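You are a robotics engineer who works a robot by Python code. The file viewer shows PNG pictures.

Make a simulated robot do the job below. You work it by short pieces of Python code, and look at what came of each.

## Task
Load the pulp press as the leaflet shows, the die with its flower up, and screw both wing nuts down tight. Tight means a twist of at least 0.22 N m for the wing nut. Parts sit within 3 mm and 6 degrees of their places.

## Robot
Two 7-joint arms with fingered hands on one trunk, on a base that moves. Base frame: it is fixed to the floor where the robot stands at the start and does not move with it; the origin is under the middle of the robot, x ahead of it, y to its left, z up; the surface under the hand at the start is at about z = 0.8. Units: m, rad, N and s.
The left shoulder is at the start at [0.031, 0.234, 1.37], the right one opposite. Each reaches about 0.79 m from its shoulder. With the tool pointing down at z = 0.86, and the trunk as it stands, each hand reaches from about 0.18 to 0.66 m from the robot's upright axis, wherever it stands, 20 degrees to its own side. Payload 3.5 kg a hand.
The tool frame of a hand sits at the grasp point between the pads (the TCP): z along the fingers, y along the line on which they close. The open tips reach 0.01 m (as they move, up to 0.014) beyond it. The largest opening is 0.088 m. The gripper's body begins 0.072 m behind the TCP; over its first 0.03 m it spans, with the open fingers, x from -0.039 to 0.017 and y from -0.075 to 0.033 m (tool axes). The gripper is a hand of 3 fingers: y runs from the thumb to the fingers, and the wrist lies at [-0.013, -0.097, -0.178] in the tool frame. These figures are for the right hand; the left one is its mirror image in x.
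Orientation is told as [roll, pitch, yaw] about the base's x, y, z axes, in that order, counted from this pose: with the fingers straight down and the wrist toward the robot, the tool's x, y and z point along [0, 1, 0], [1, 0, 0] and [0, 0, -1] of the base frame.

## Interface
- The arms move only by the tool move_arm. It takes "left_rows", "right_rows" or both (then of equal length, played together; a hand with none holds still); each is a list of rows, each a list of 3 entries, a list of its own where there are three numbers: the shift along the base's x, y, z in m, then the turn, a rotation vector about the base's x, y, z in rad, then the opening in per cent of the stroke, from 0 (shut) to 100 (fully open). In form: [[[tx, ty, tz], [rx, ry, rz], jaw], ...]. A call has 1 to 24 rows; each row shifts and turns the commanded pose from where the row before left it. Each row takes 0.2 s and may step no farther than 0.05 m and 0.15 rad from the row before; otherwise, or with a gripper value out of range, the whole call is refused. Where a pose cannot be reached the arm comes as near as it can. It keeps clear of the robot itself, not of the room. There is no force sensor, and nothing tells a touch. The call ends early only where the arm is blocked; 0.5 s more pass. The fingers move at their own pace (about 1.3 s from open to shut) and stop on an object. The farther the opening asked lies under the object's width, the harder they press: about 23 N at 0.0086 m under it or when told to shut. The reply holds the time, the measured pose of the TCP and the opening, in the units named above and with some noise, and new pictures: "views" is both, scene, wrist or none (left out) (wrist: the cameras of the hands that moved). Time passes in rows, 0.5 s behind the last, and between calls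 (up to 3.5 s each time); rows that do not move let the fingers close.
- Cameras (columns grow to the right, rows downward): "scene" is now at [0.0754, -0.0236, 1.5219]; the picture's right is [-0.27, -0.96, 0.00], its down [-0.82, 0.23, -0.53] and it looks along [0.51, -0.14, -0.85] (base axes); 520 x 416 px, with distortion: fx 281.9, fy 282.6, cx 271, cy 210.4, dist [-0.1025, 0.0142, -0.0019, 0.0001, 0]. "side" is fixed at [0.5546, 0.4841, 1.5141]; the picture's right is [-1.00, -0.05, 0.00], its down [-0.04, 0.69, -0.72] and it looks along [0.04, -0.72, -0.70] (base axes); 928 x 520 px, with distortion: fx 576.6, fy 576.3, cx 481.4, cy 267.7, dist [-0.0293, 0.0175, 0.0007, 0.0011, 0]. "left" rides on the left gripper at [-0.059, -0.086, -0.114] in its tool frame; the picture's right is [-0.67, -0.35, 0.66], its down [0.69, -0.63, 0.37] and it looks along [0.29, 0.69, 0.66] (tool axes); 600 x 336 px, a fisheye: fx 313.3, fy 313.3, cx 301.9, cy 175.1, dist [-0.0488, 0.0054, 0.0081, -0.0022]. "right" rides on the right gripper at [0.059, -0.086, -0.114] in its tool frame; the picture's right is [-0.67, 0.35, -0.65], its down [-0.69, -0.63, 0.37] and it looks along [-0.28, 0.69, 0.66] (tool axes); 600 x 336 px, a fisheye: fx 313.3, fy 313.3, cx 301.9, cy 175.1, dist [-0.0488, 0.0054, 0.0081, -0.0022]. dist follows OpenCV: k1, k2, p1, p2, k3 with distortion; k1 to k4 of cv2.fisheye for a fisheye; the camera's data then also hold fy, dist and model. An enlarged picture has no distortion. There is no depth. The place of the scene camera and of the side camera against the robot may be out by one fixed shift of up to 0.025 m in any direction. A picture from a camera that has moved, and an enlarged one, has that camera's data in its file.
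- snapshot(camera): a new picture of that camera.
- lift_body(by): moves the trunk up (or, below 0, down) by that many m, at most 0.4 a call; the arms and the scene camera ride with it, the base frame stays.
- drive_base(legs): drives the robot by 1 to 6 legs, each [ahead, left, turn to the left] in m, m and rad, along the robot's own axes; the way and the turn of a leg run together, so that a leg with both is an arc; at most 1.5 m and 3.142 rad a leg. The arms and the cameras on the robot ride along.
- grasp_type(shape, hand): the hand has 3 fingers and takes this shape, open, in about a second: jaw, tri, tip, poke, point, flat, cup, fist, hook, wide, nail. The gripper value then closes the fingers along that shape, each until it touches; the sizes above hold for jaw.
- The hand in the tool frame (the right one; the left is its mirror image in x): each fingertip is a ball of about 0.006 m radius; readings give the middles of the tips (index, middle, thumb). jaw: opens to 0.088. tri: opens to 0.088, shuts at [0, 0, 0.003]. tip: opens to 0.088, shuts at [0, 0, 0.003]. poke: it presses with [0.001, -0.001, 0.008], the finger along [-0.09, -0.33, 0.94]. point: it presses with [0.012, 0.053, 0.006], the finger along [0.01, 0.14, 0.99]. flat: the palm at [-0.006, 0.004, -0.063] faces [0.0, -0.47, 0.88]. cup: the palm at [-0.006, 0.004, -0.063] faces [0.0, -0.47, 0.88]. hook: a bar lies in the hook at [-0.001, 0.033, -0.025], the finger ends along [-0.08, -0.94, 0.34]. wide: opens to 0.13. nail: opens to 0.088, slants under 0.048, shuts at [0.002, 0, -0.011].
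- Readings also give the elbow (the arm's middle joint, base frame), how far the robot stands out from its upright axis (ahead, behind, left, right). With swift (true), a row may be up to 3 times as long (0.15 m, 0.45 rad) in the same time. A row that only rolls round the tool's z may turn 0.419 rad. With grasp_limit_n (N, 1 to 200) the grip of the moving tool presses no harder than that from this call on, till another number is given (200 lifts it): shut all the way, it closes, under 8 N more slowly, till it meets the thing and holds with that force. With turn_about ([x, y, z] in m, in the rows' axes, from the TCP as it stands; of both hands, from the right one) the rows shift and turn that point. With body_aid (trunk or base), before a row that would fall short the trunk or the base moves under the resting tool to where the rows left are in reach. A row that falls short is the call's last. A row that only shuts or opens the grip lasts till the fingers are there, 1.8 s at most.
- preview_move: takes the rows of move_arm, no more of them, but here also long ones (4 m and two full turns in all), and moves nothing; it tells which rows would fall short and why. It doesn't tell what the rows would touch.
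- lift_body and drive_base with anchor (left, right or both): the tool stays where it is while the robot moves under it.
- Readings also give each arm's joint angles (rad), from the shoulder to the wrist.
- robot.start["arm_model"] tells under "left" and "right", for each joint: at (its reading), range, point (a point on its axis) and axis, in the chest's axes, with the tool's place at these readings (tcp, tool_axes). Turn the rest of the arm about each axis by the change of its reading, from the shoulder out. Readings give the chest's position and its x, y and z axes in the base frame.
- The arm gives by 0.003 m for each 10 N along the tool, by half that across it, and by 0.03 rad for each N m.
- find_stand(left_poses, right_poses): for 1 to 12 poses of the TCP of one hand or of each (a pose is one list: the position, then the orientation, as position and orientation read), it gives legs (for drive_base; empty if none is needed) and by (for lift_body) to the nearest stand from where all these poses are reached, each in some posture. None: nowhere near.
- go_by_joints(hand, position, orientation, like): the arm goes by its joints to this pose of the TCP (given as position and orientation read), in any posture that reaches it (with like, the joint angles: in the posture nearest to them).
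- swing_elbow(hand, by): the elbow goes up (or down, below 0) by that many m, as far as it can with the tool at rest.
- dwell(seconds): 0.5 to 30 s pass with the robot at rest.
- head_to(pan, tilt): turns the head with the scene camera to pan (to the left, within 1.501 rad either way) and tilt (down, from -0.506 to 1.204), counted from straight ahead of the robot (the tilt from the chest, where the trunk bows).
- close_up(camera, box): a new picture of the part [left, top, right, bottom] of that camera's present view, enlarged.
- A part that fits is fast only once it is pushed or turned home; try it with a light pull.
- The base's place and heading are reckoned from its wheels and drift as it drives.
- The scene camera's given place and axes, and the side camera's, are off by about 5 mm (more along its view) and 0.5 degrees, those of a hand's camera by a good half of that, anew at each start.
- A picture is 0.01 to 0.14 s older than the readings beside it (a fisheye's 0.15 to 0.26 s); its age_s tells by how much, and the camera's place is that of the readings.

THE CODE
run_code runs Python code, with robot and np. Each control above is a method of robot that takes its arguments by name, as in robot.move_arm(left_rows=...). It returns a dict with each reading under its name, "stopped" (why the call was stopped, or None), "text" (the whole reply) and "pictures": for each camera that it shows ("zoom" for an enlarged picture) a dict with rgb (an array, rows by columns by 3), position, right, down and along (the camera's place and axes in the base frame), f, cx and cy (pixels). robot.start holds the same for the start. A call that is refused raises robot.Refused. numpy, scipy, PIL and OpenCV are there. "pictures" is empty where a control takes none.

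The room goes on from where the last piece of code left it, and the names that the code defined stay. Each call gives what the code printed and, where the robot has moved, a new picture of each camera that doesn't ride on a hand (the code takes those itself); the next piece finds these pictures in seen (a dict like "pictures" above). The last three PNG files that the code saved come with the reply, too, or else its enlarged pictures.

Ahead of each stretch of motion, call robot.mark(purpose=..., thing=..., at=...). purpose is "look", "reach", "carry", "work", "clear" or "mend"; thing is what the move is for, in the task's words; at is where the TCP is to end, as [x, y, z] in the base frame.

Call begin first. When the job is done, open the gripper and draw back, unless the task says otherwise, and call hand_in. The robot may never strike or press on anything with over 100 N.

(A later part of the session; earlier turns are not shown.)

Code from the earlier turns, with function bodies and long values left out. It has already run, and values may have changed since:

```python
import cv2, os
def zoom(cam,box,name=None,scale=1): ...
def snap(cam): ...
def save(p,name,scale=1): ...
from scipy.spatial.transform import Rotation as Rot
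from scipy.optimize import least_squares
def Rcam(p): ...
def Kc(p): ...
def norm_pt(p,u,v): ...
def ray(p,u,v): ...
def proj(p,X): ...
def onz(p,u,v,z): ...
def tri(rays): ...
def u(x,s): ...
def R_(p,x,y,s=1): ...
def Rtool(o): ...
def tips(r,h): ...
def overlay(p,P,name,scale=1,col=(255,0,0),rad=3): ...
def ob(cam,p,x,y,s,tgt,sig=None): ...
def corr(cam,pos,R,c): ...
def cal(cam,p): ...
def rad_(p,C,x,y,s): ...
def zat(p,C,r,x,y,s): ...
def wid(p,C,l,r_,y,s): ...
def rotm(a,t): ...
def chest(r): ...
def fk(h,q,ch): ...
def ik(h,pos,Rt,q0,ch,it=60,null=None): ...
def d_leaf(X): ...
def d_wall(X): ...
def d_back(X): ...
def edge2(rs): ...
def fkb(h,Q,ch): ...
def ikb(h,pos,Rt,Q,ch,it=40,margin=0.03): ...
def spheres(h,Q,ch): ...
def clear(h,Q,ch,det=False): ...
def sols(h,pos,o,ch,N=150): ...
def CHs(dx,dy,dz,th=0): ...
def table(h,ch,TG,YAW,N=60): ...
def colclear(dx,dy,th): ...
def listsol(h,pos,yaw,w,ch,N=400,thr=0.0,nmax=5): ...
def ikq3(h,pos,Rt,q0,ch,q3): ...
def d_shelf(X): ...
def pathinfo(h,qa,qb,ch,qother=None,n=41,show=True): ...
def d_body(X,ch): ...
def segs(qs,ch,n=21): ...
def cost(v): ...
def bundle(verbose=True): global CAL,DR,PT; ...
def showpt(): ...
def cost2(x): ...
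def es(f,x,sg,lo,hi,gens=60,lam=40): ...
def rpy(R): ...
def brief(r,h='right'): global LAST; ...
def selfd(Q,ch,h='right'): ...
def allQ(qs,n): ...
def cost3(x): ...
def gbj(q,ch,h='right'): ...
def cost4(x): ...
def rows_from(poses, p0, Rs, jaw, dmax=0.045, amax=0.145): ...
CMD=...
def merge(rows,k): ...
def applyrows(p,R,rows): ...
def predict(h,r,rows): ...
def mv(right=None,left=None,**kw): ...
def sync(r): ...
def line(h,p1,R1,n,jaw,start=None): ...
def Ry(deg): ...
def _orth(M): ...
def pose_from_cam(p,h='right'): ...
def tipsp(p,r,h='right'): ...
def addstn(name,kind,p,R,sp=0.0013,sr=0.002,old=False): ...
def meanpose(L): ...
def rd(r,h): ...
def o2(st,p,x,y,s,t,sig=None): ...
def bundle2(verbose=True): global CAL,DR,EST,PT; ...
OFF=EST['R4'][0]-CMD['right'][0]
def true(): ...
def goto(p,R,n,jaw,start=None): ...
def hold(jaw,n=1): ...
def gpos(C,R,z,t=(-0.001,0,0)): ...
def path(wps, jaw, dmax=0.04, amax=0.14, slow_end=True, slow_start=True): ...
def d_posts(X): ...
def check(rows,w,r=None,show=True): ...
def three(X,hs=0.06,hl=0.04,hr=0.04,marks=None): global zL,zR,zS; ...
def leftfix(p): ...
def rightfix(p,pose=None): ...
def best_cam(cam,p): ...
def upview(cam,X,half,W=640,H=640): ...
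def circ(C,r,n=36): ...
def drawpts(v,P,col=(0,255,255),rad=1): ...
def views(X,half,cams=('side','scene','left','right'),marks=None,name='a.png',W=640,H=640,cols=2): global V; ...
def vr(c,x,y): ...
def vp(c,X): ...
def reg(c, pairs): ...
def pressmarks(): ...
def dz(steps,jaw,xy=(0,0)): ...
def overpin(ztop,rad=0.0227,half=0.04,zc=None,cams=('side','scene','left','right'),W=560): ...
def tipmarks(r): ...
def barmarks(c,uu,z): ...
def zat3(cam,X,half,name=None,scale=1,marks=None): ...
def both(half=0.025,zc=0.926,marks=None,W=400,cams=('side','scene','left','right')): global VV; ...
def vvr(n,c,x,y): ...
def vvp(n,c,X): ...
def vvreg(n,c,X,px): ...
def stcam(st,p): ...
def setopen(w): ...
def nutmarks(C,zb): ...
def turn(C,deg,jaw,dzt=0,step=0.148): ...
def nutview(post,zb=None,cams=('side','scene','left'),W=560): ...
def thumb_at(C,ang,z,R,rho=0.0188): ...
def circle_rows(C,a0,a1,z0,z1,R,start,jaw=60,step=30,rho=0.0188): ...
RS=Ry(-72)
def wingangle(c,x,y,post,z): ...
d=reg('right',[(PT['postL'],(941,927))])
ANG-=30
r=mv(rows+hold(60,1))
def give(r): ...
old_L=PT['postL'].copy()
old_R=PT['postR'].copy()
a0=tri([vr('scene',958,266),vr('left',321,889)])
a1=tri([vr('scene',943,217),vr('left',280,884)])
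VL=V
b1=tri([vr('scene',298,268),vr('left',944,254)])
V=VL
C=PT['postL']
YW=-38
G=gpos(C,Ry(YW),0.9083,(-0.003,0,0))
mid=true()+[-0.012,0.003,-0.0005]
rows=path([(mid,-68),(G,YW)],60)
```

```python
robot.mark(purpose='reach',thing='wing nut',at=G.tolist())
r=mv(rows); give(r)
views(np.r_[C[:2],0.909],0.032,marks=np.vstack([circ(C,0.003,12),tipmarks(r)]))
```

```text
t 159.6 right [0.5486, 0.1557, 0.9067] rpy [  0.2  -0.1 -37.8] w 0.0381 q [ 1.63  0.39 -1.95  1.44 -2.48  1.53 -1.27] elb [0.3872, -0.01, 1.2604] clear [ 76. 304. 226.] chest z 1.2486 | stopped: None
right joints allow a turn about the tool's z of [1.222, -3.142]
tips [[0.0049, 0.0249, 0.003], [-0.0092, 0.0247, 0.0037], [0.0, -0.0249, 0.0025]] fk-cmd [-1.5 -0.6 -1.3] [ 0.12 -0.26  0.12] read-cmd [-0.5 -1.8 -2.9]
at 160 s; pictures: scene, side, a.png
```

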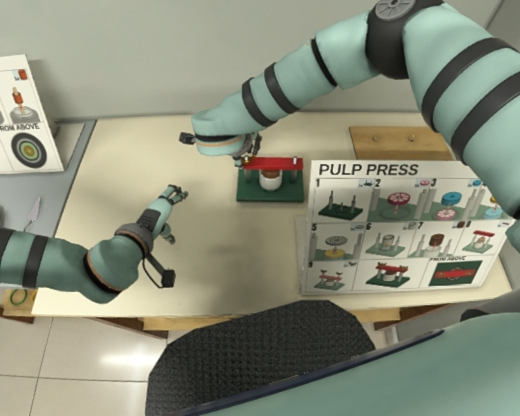

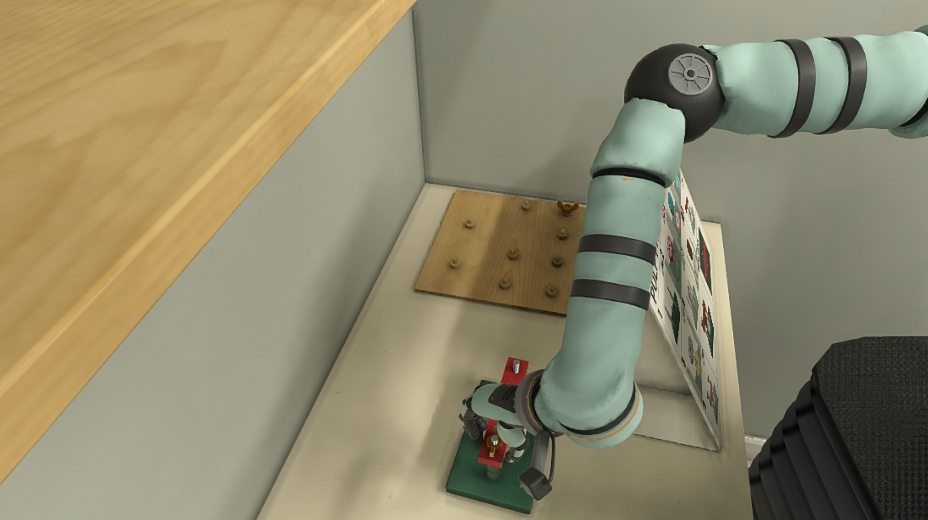

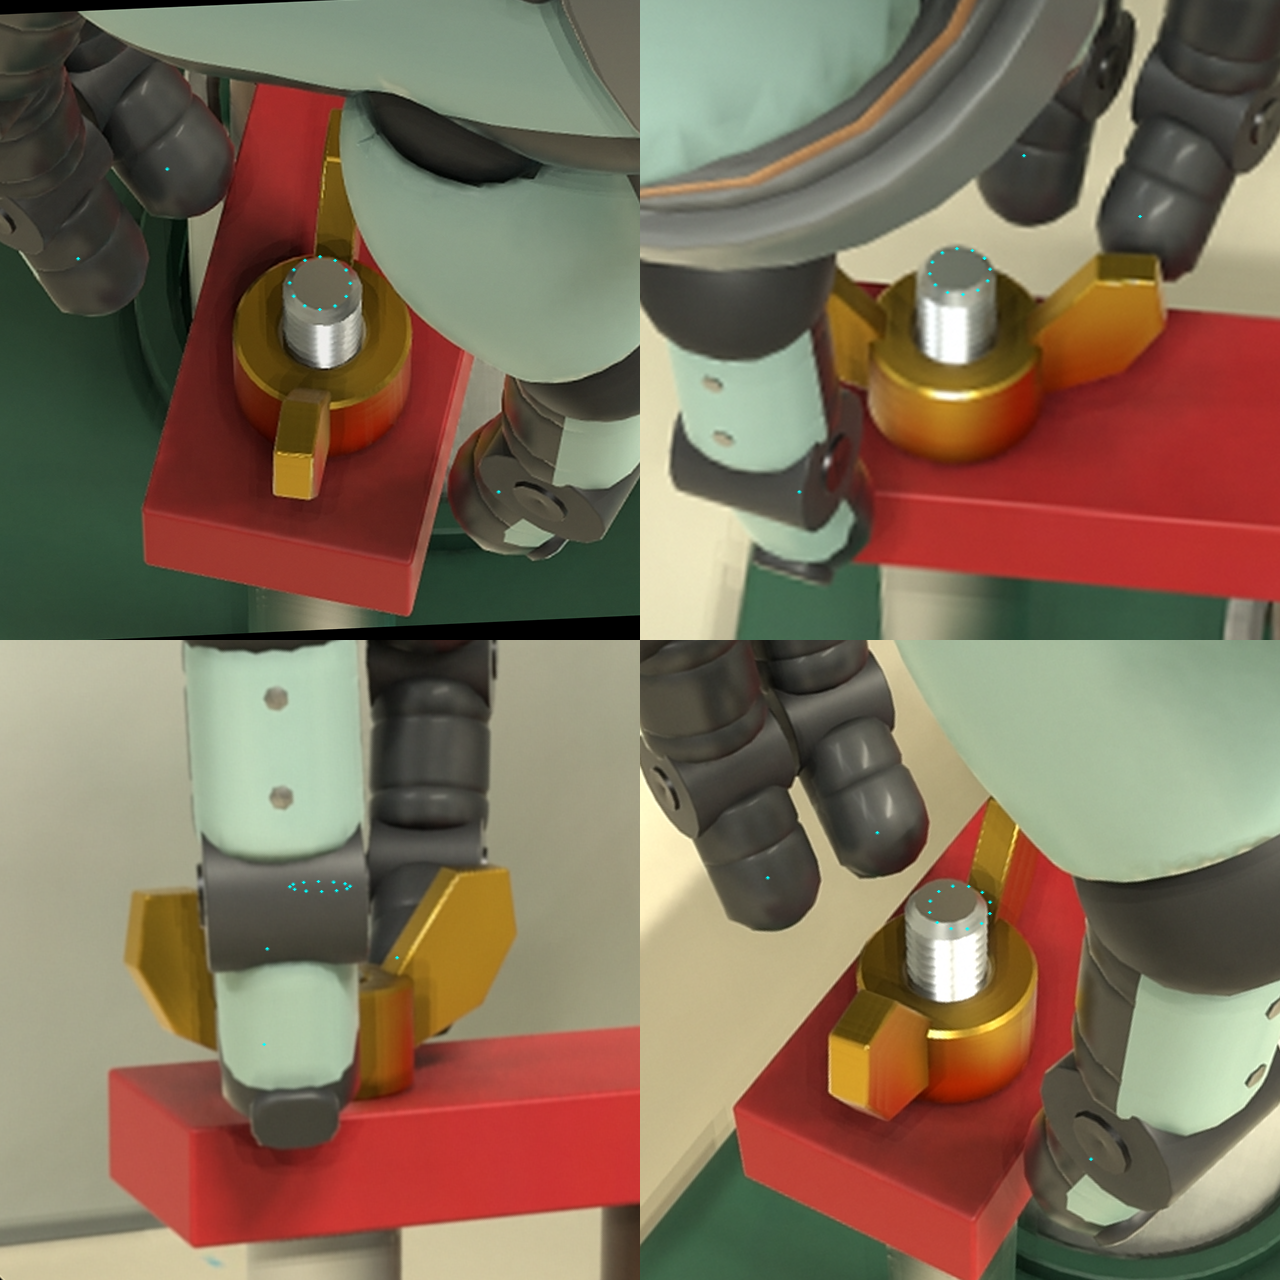

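```python
print(tri([vr('scene',795,578),vr('left',295,1147),vr('right',1128,1238),vr('side',545,553)]))
robot.mark(purpose='work',thing='wing nut',at=(G+[0.001,0,0.0002]).tolist())
r=mv([[[0.001,0,0.0002],[0,0,0],30],[[0,0,0],[0,0,0],0]]); give(r)
views(np.r_[C[:2],0.909],0.032,marks=np.vstack([circ(C,0.003,12),tipmarks(r)]))
```

```text
(array([0.525 , 0.1745, 0.8969]), array([0.0008, 0.0013, 0.0004, 0.001 ]))
t 161.7 right [0.5508, 0.1601, 0.9066] rpy [  0.2  -0.1 -37.7] w 0.0065 q [ 1.63  0.38 -1.95  1.44 -2.47  1.52 -1.27] elb [0.3902, -0.0115, 1.2587] clear [ 79. 307. 225.] chest z 1.249 | stopped: None
right joints allow a turn about the tool's z of [1.222, -2.967]
tips [[0.0071, -0.0001, 0.0003], [-0.012, 0.0102, 0.0035], [0.0021, -0.0088, 0.0019]] fk-cmd [-0.8  4.1 -1. ] [ 0.14 -0.27  0.39] read-cmd [ 0.7  2.6 -3.2]
at 162 s; pictures: scene, side, a.png
```

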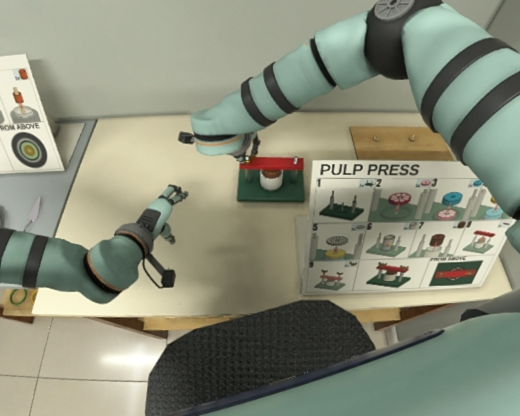

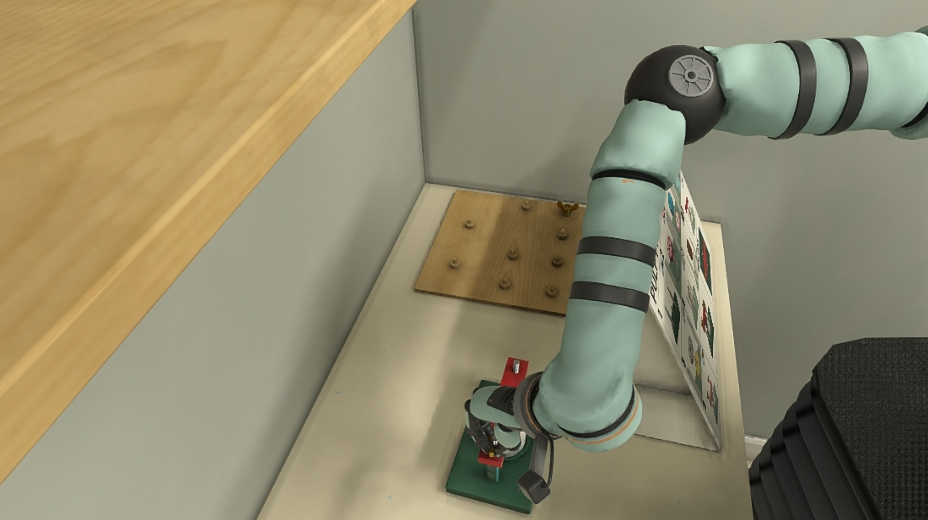

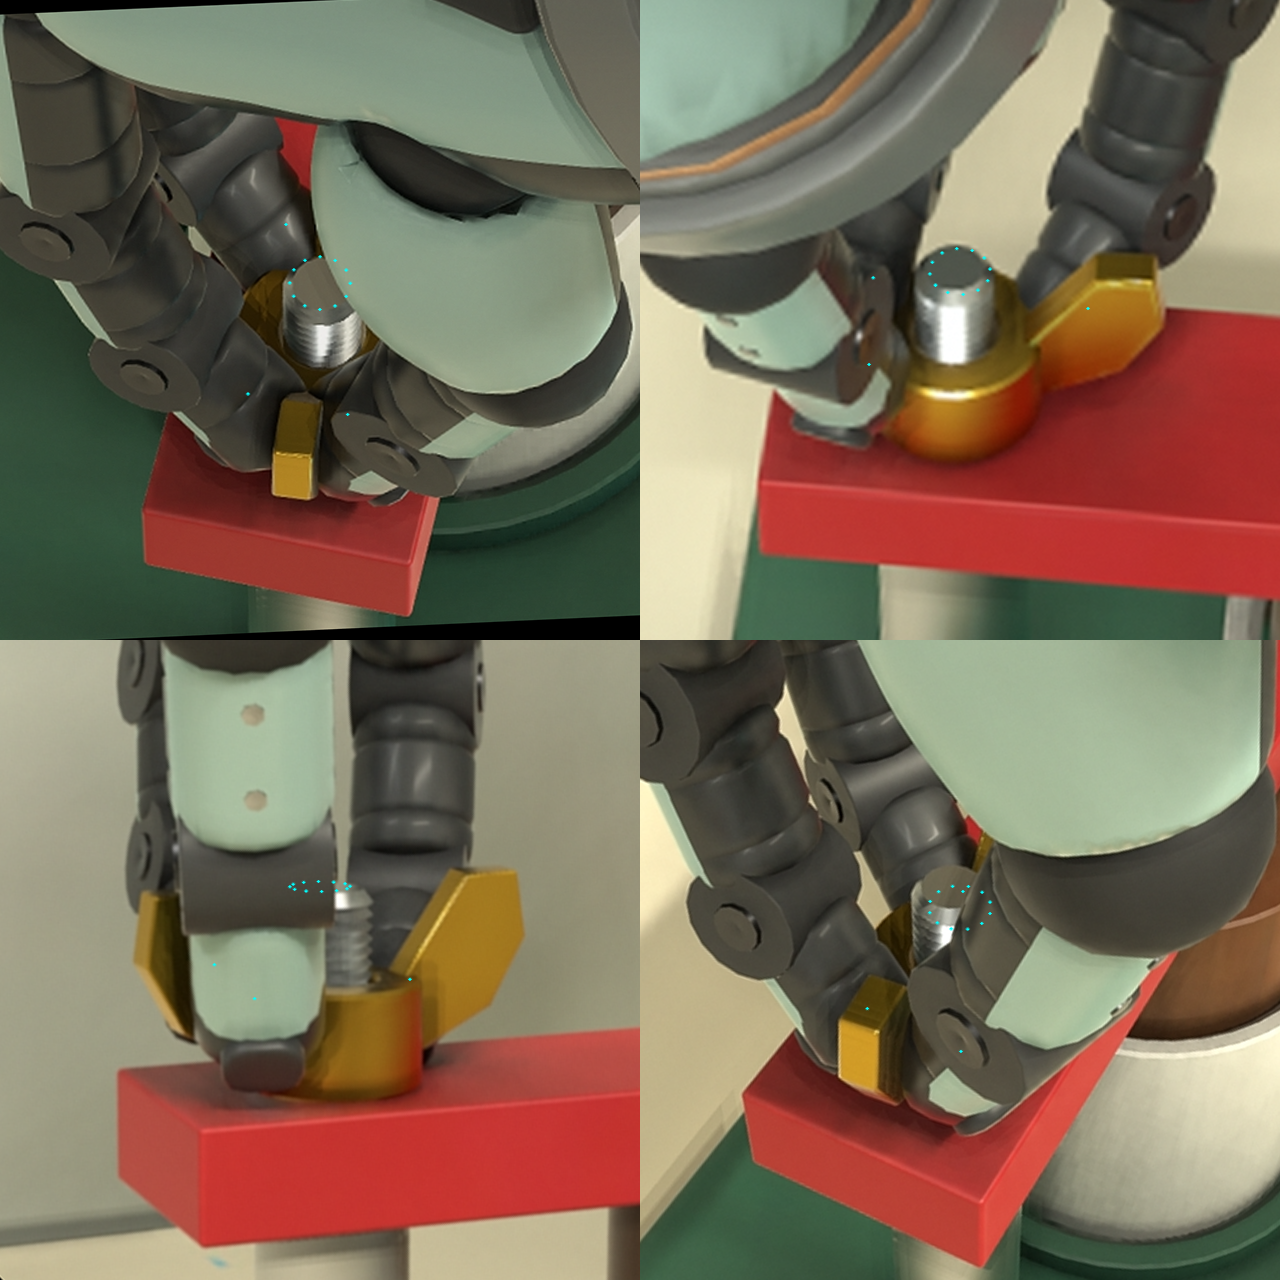

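```python
rows=turn(C,-25,0,step=0.09)
robot.mark(purpose='work',thing='wing nut',at=(applyrows(*CMD['right'],rows)[-1][0]+OFF).tolist())
r=mv(rows); give(r)
views(np.r_[C[:2],0.909],0.032,marks=circ(C,0.003,12))
```

```text
t 163.0 right [0.5535, 0.1591, 0.9075] rpy [  0.2  -0.1 -62.6] w 0.0053 q [ 1.61  0.27 -1.92  1.19 -2.32  1.74 -1.19] elb [0.3813, 0.022, 1.2478] clear [ 97. 308. 231.] chest z 1.2497 | stopped: None
right joints allow a turn about the tool's z of [0.698, -3.491]
tips [[0.0033, -0.0041, -0.0011], [-0.0093, 0.0118, 0.005], [-0.0047, -0.0097, 0.001]] fk-cmd [1.6 4.4 0.8] [-0.02 -0.37  0.44] read-cmd [ 2.6  3.1 -2.3]
at 163 s; pictures: scene, side, a.png
```

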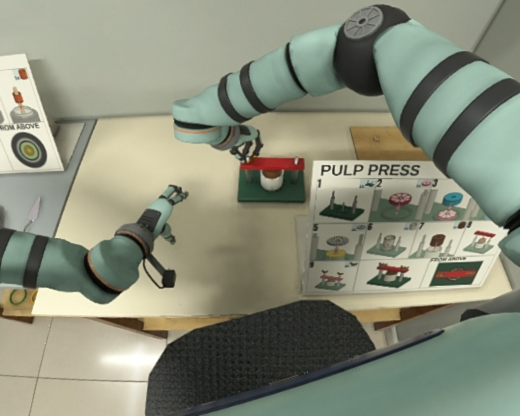

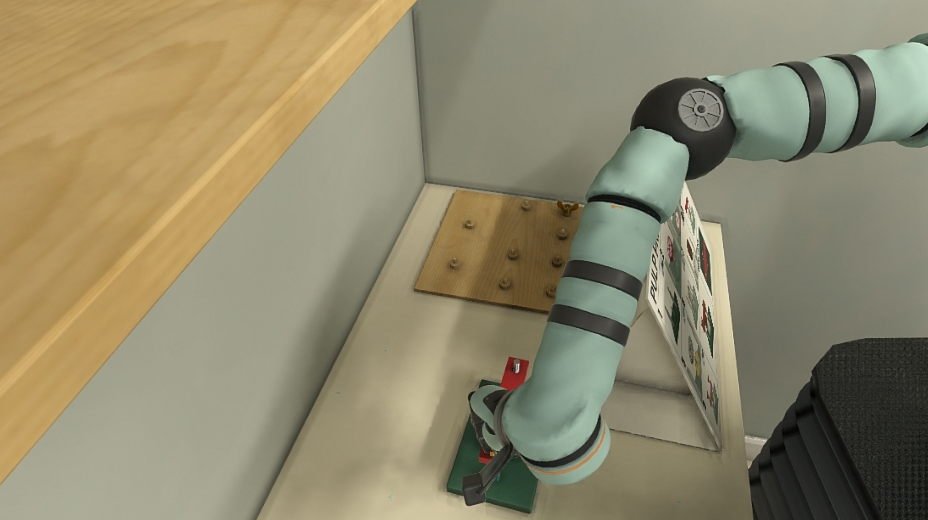

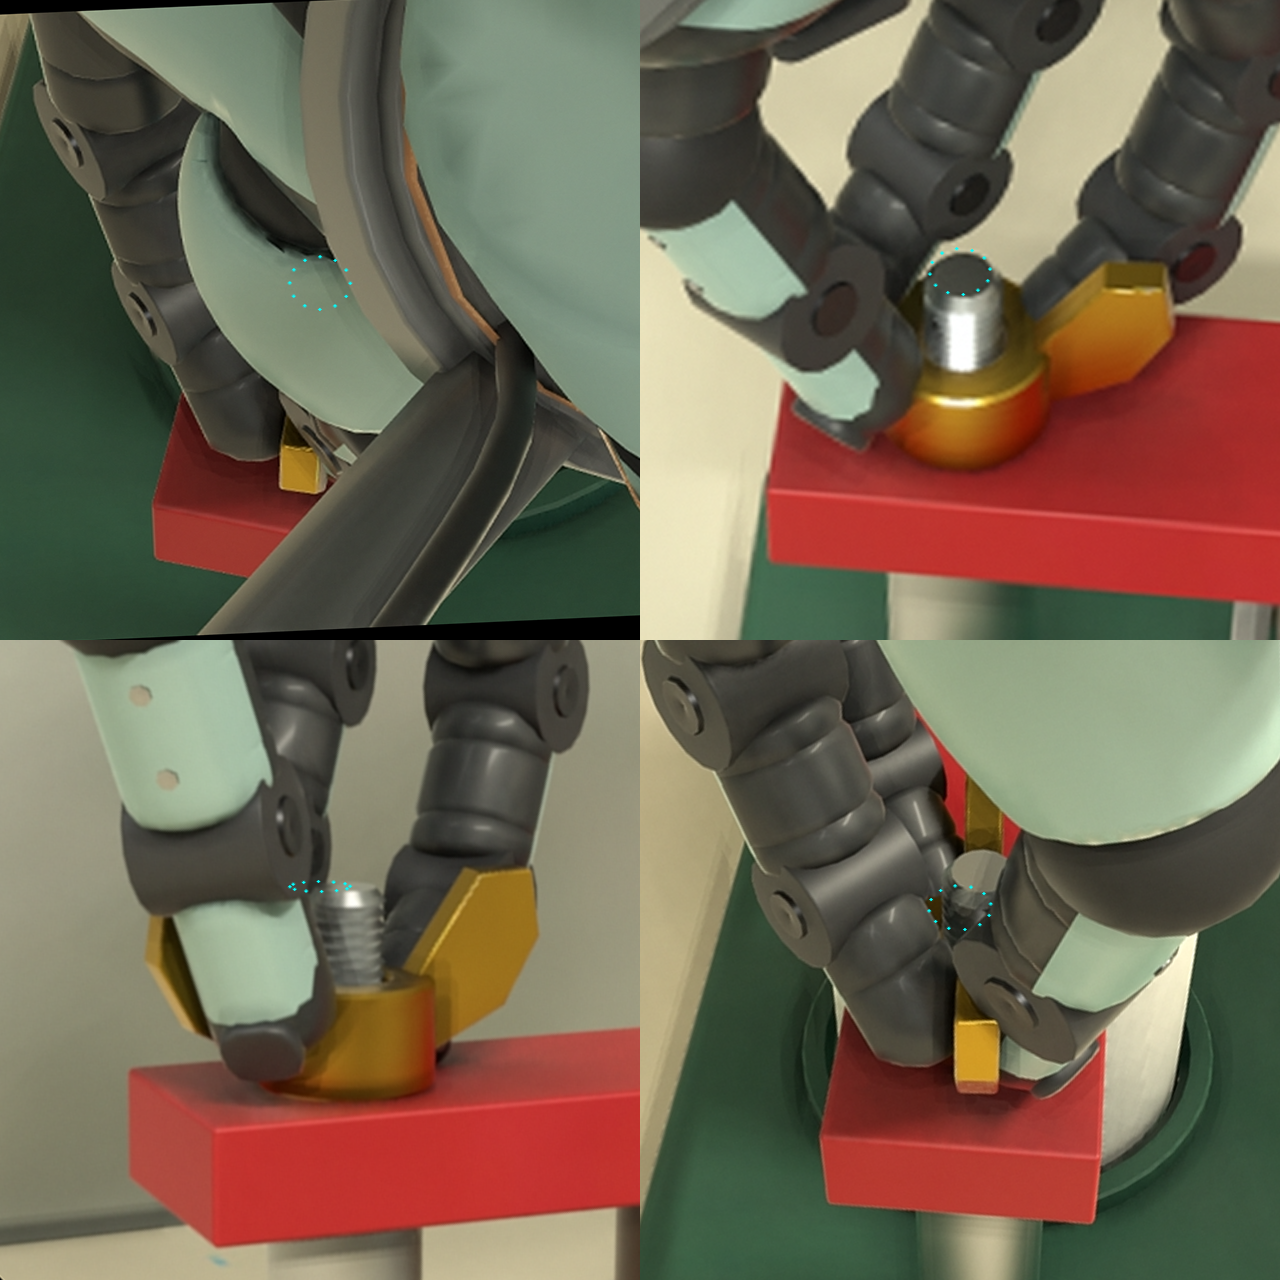

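```python
e=tri([vr('scene',962,274),vr('left',350,886)]); print(e,e[0]-(a0[0]-old_L))
Cn=np.r_[(e[0]-(a0[0]-old_L))[:2],0.9165]
reg('scene',[(Cn,(962,274))]); print(wingangle('scene',1138,275,'postL',0.917), onz(V['scene'],1138-640,275,0.917)-Cn)
print(V['left']['position'])
print(CMD['right'][1].T@(Cn-true()))
```

```text
(array([0.5454, 0.1548, 0.9172]), array([0.0012, 0.0012])) [0.5448 0.1549 0.9174]
(np.float64(-105.9), np.float64(0.0187)) [-0.0024 -0.0172  0.0005]
[0.293  0.3211 0.9676]
[-0.0063 -0.0013 -0.008 ]
at 163 s; pictures: none, as the robot has not moved
```

```python
PT['postL']=np.array([0.5466,0.1549,0.9165]); C=PT['postL']
G=gpos(C,CMD['right'][1],0.910,(-0.0045,0,0)); print(G-true())
robot.mark(purpose='work',thing='wing nut',at=G.tolist())
r=mv([[[0,0,0],[0,0,0],24],[(G-true()).tolist(),[0,0,0],24]]); give(r)
views(np.r_[C[:2],0.909],0.032,marks=circ(C,0.003,12))
ref0=snap('right') if False else robot.snapshot(camera='right')['pictures']['right']; ref0_cmd=CMD['right']
```

```text
[-0.0005  0.0003  0.0015]
t 164.7 right [0.5516, 0.1573, 0.9067] rpy [  0.   -0.1 -62.9] w 0.0238 q [ 1.61  0.27 -1.92  1.19 -2.32  1.75 -1.19] elb [0.3827, 0.0177, 1.2446] clear [ 93. 306. 234.] chest z 1.2482 | stopped: None
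right joints allow a turn about the tool's z of [0.873, -3.491]
tips [[0.0052, 0.0193, 0.0025], [-0.01, 0.0175, 0.0034], [-0.0006, -0.0158, 0.0016]] fk-cmd [-1.6  0.9 -3.2] [-0.07 -0.03 -0.04] read-cmd [ 1.2  1.  -4.6]
at 165 s; pictures: scene, side, a.png
```

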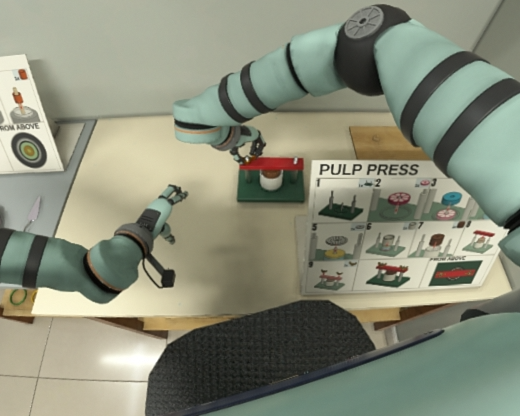

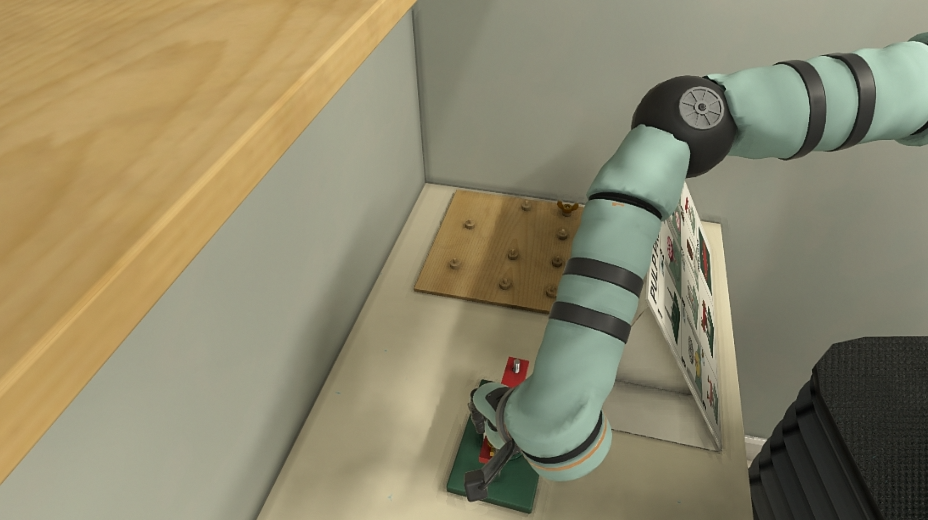

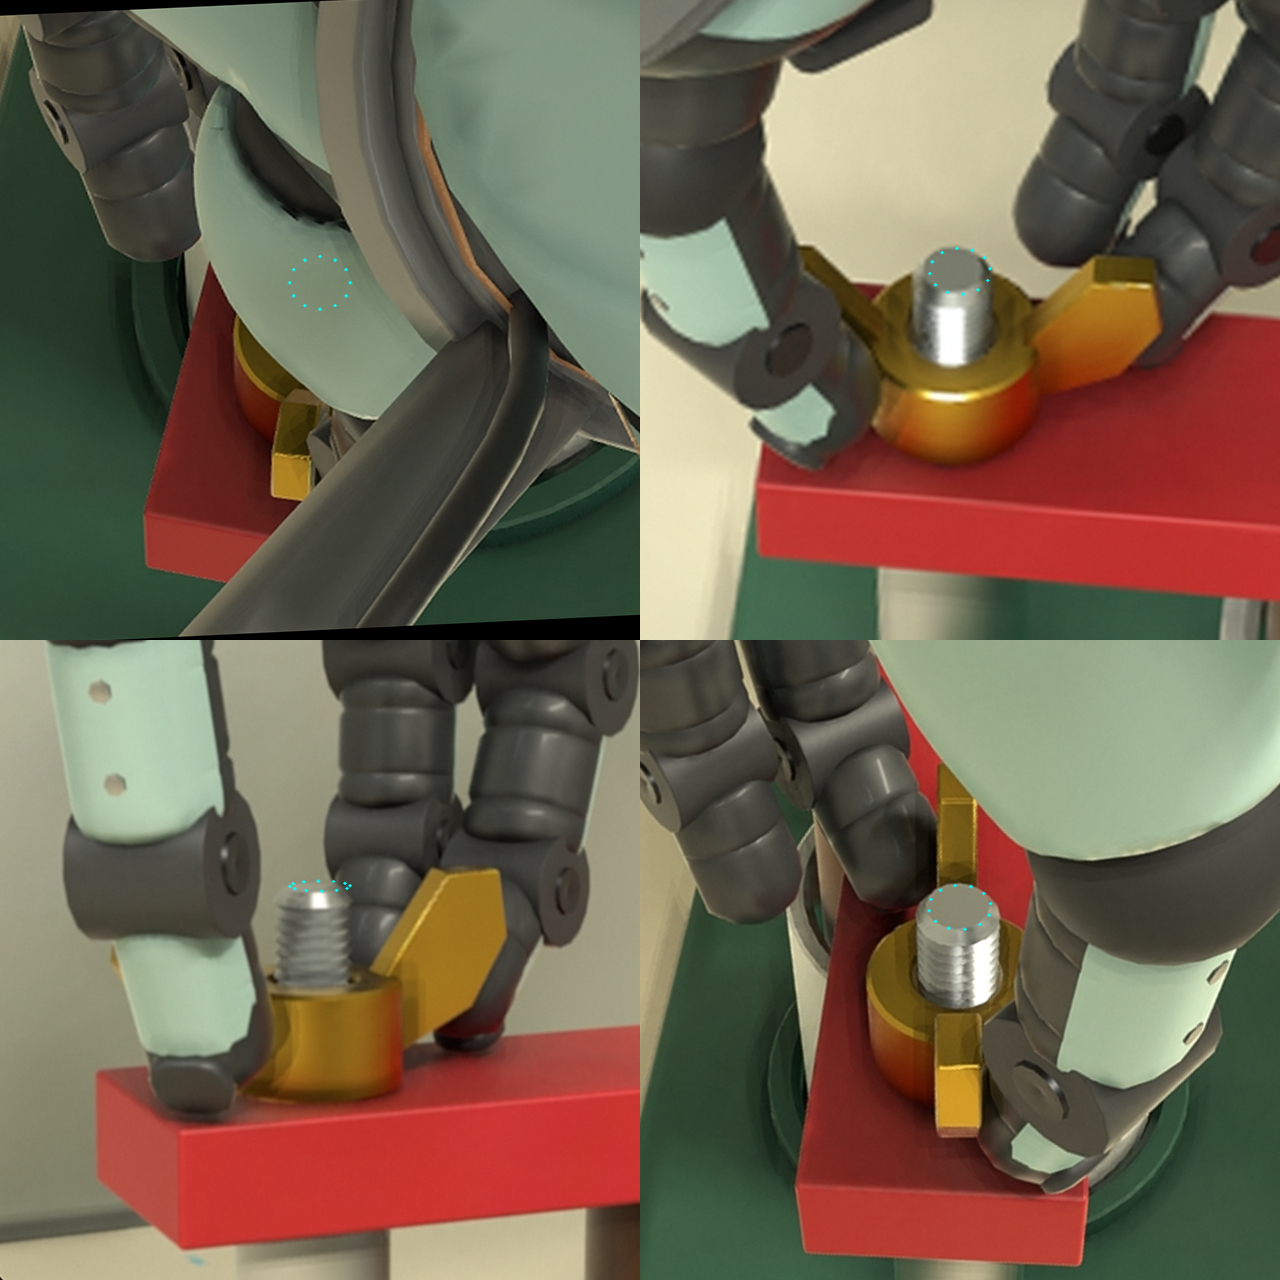

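```python
rows=turn(C,-20,24,step=0.09); rows[0][0][2]+=0.002
robot.mark(purpose='work',thing='wing nut',at=(applyrows(*CMD['right'],rows)[-1][0]+OFF).tolist())
r=mv(rows); give(r)
views(np.r_[C[:2],0.909],0.032,marks=circ(C,0.003,12))
```

```text
t 166.0 right [0.5503, 0.1545, 0.9105] rpy [ -0.1  -0.1 -82.6] w 0.0226 q [ 1.59  0.18 -1.91  0.95 -2.21  1.91 -1.15] elb [0.3767, 0.0457, 1.2303] clear [ 98. 304. 212.] chest z 1.2485 | stopped: None
right joints allow a turn about the tool's z of [0.349, -3.84]
tips [[0.0047, 0.0177, 0.0034], [-0.0097, 0.0213, 0.004], [-0.0039, -0.0156, 0.0014]] fk-cmd [-1.2 -0.7 -2.2] [-0.24 -0.13  0.26] read-cmd [-0.6 -0.3 -2.8]
at 166 s; pictures: scene, side, a.png
```

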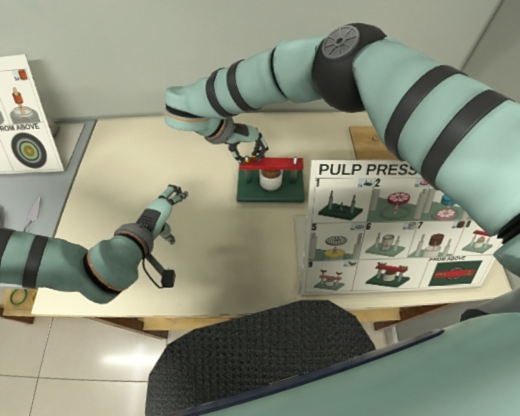

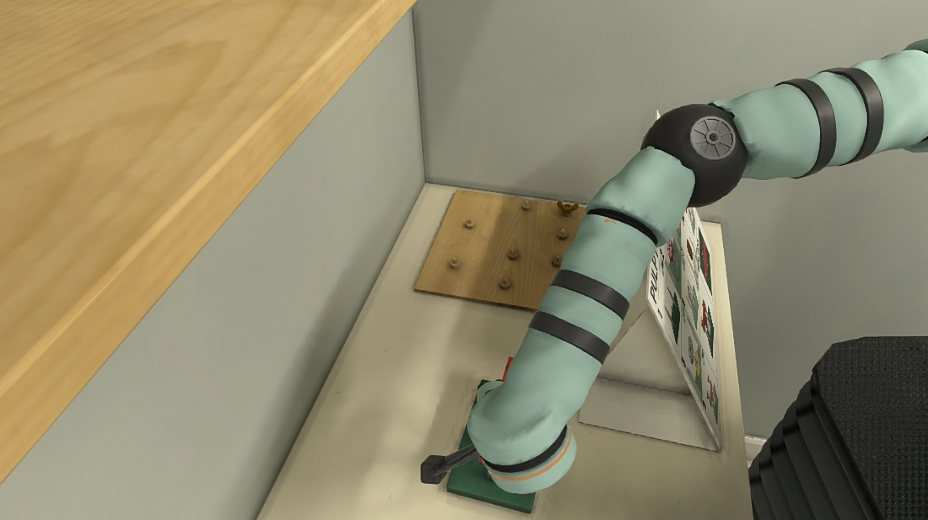

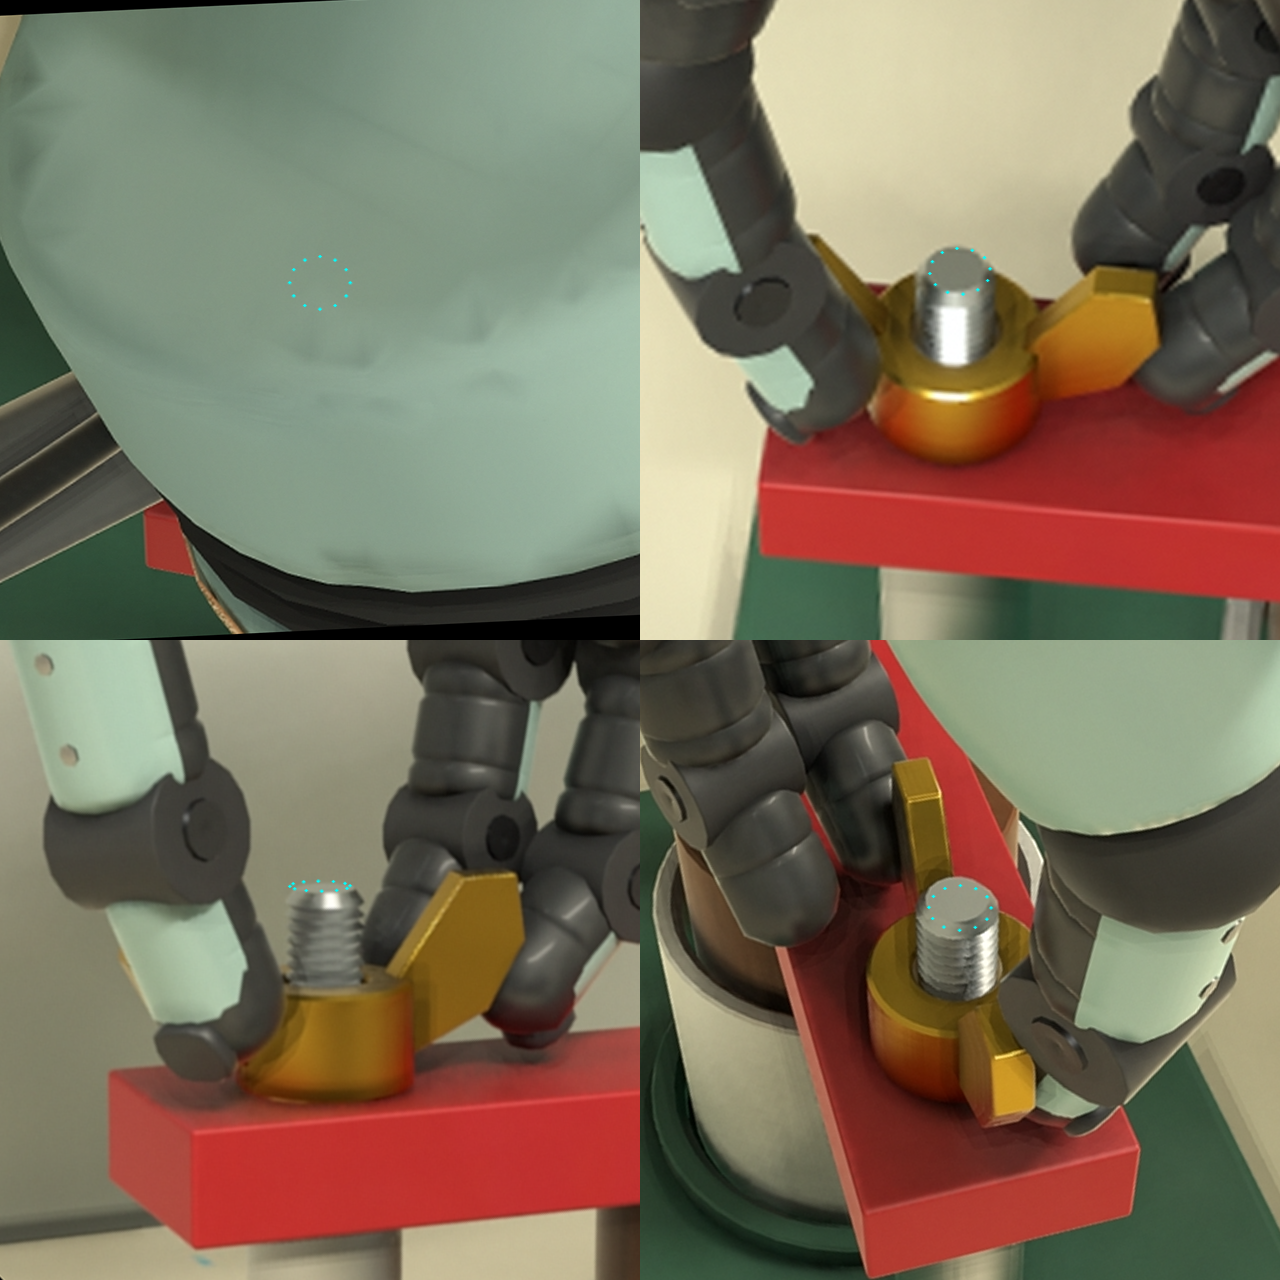

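```python
cur=robot.snapshot(camera='right')['pictures']['right']
im=np.vstack([ref0['rgb'],cur['rgb']]); save(cv2.resize(im,None,fx=2,fy=2,interpolation=cv2.INTER_CUBIC),'a.png')
print({k:v for k,v in cur.items() if k!='rgb'})
```

```text
{'position': array([0.5966, 0.2479, 1.0234]), 'right': array([-0.6184, -0.4293,  0.6583]), 'down': array([-0.7612,  0.5354, -0.3659]), 'along': array([-0.1954, -0.7273, -0.6578]), 'f': 313.3, 'cx': 301.9, 'cy': 175.1, 'fy': 313.3, 'dist': array([-0.0488,  0.0054,  0.0081, -0.0022]), 'model': 'fisheye', 'age_s': 0.224}
at 166 s; pictures: a.png
```

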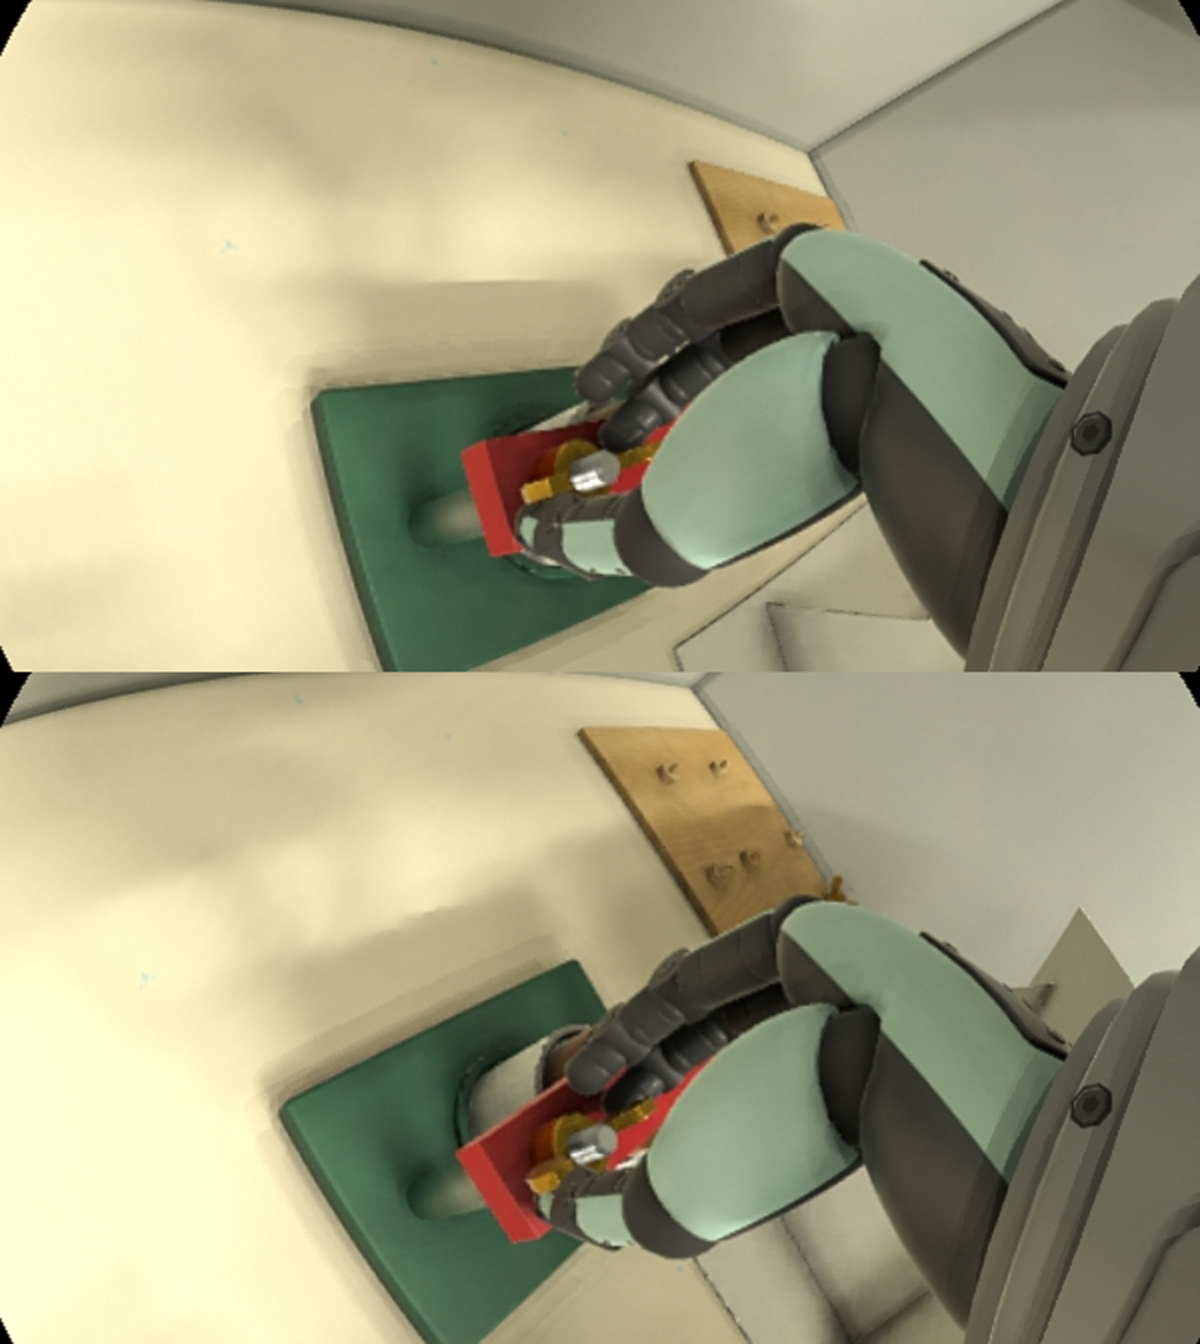

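```python
def posed(p,cmd): return cal('right',rightfix(p,(cmd[0]+OFF,cmd[1])))
def warp_to(pa,pb,z):
    # picture pa redrawn in pb's view through the plane z
    H,W=pb['rgb'].shape[:2]; uu,vv=np.meshgrid(np.arange(W),np.arange(H)); pt=np.stack([uu,vv],-1).reshape(-1,1,2).astype(float)
    x=cv2.fisheye.undistortPoints(pt,Kc(pb),np.array(pb['dist'],float))[:,0]; d=np.c_[x,np.ones(len(x))]@Rcam(pb).T
    t=(z-pb['position'][2])/np.minimum(d[:,2],-1e-3); X=pb['position']+d*t[:,None]; m=proj(pa,X).reshape(H,W,2).astype(np.float32)
    return cv2.remap(np.ascontiguousarray(pa['rgb']),m[...,0],m[...,1],cv2.INTER_CUBIC)
def shift(a,b,x,y,h):
    A_=cv2.cvtColor(a,cv2.COLOR_RGB2GRAY).astype(np.float32); B_=cv2.cvtColor(np.ascontiguousarray(b),cv2.COLOR_RGB2GRAY).astype(np.float32)
    A_=cv2.resize(A_[max(y-h,0):y+h,x-h:x+h],None,fx=10,fy=10,interpolation=cv2.INTER_CUBIC); y0=max(y-h-4,0); B_=cv2.resize(B_[y0:y+h+4,x-h-4:x+h+4],None,fx=10,fy=10,interpolation=cv2.INTER_CUBIC)
    _,s,_,l=cv2.minMaxLoc(cv2.matchTemplate(B_,A_,cv2.TM_CCOEFF_NORMED)); return np.array([l[0]/10-4,l[1]/10-(max(y-h,0)-y0)]),s
def relpose(pa,pb,feats):
    # feats: (x,y,h,z) in pb; the small turn and shift of pb's hand beyond the commanded one
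    Xs=[];us=[]
    for x,y,h,z in feats:
        s,sc=shift(warp_to(pa,pb,z),pb['rgb'],x,y,h); X=onz(pb,x,y,z); Xs.append(X); us.append(np.array([x,y])+s); print((x,y),s.round(1),round(sc,2),X.round(3))
    Xs=np.array(Xs);us=np.array(us); T=true()
    def f(v):
        Rd=Rot.from_rotvec(np.radians(v[3:])).as_matrix(); q=dict(pb); q['position']=T+Rd@(pb['position']-T)+v[:3]/1000; q['right'],q['down'],q['along']=(Rd@Rcam(pb)).T
        return np.r_[((proj(q,Xs)-us)/0.2).ravel(),v[:3]/1.5,v[3:5]/0.15,v[5]/2]
    o=least_squares(f,np.zeros(6)); sd=np.sqrt(np.diag(np.linalg.inv(o.jac.T@o.jac))); print('shift mm, turn deg',o.x.round(2),'sd',sd.round(2),'res',(o.fun[:-6]*0.2).round(1)); return o.x
pa=posed(ref0,ref0_cmd); pb=posed(cur,CMD['right'])
relpose(pa,pb,[(291,31,8,0.809),(333,49,8,0.812),(348,8,6,0.801),(73,153,8,0.801),(149,14,5,0.801),(142,219,8,0.815),(299,234,7,0.9165)])
save(cv2.resize(np.vstack([warp_to(pa,pb,0.805),pb['rgb']]),None,fx=2,fy=2,interpolation=cv2.INTER_CUBIC),'a.png')
```

```text
(291, 31) [2.3 2.7] 0.99 [ 0.686 -0.174  0.809]
(333, 49) [2.1 3.5] 0.41 [ 0.628 -0.246  0.812]
(348, 8) [2.2 3.9] 0.99 [ 0.704 -0.517  0.801]
(73, 153) [ 2.6 -2.6] 0.94 [0.679 0.18  0.801]
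(149, 14) [3.8 0.4] 0.78 [0.779 0.027 0.801]
(142, 219) [ 1.  -1.5] 0.96 [0.606 0.172 0.815]
(299, 234) [-0.7 -2.3] 0.77 [0.548 0.156 0.916]
shift mm, turn deg [-0.47  1.27  0.77 -0.17 -0.02  0.97] sd [0.12 0.15 0.23 0.03 0.06 0.03] res [ 0.1  0.2 -0.1 -0.2  0.2 -0.1 -0.1  0.1 -0.2  0.4 -0.1 -0.7  0.2  0.3]
at 166 s; pictures: a.png
```

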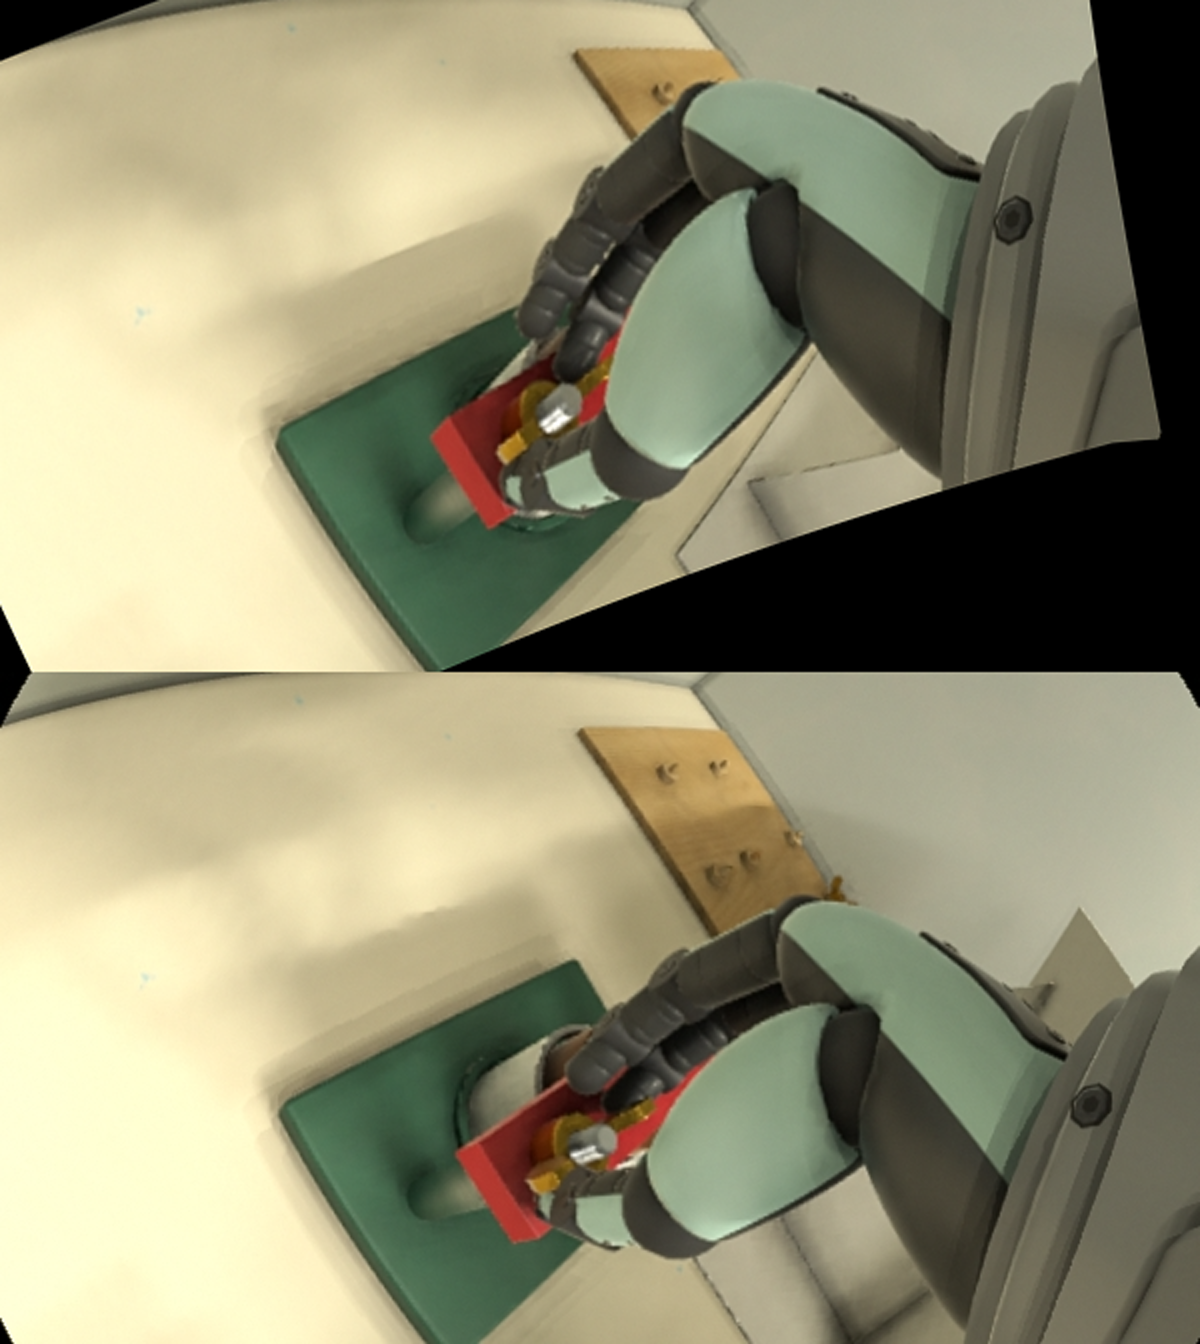

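```python
r=robot.dwell(seconds=0.5); LAST=r; give(r); print(r['clock'],np.degrees(r['right_orientation']))
cur2=robot.snapshot(camera='right')['pictures']['right']; pb2=posed(cur2,CMD['right'])
FE=[(291,31,8,0.809),(348,8,6,0.801),(73,153,8,0.801),(149,14,5,0.801),(142,219,8,0.815),(299,234,7,0.9165)]
relpose(pa,pb2,FE); relpose(pb,pb2,FE)
views(np.r_[C[:2],0.909],0.032,marks=circ(C,0.003,12))
```

```text
tips [[0.0059, 0.0172, 0.0036], [-0.0097, 0.0213, 0.004], [-0.0039, -0.0156, 0.0014]] fk-cmd [-1.2 -0.3 -2.2] [-0.25 -0.13  0.27] read-cmd [-0.6 -0.  -3. ]
166.5 [ -0.0573  -0.0573 -82.5632]
(291, 31) [0.3 0.8] 0.98 [ 0.686 -0.174  0.809]
(348, 8) [0.3 1.9] 0.99 [ 0.704 -0.517  0.801]
(73, 153) [ 1.4 -2.1] 0.62 [0.679 0.18  0.801]
(149, 14) [ 1.7 -0.3] 0.82 [0.779 0.027 0.801]
(142, 219) [ 0.2 -1.7] 0.96 [0.606 0.172 0.815]
(299, 234) [-1.3 -3. ] 0.76 [0.548 0.156 0.916]
shift mm, turn deg [-0.87  1.49  1.02 -0.15  0.07  0.39] sd [0.12 0.17 0.25 0.04 0.07 0.03] res [ 0.1  0.3  0.1 -0.3 -0.2 -0.  -0.2  0.4  0.  -0.5  0.1  0.2]
(291, 31) [-1.9 -1.8] 0.99 [ 0.686 -0.174  0.809]
(348, 8) [-1.8 -2. ] 1.0 [ 0.704 -0.517  0.801]
(73, 153) [-1.2  0.6] 0.69 [0.679 0.18  0.801]
(149, 14) [-2.1 -0.6] 0.97 [0.779 0.027 0.801]
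(142, 219) [-0.8 -0.1] 1.0 [0.606 0.172 0.815]
(299, 234) [-0.1 -0.9] 0.95 [0.548 0.156 0.916]
shift mm, turn deg [-0.47  0.05 -0.28 -0.   -0.01 -0.55] sd [0.12 0.16 0.24 0.04 0.07 0.03] res [ 0.1  0.1 -0.1 -0.1 -0.1 -0.1 -0.  -0.   0.2  0.1 -0.1 -0. ]
at 167 s; pictures: scene, side, a.png
```

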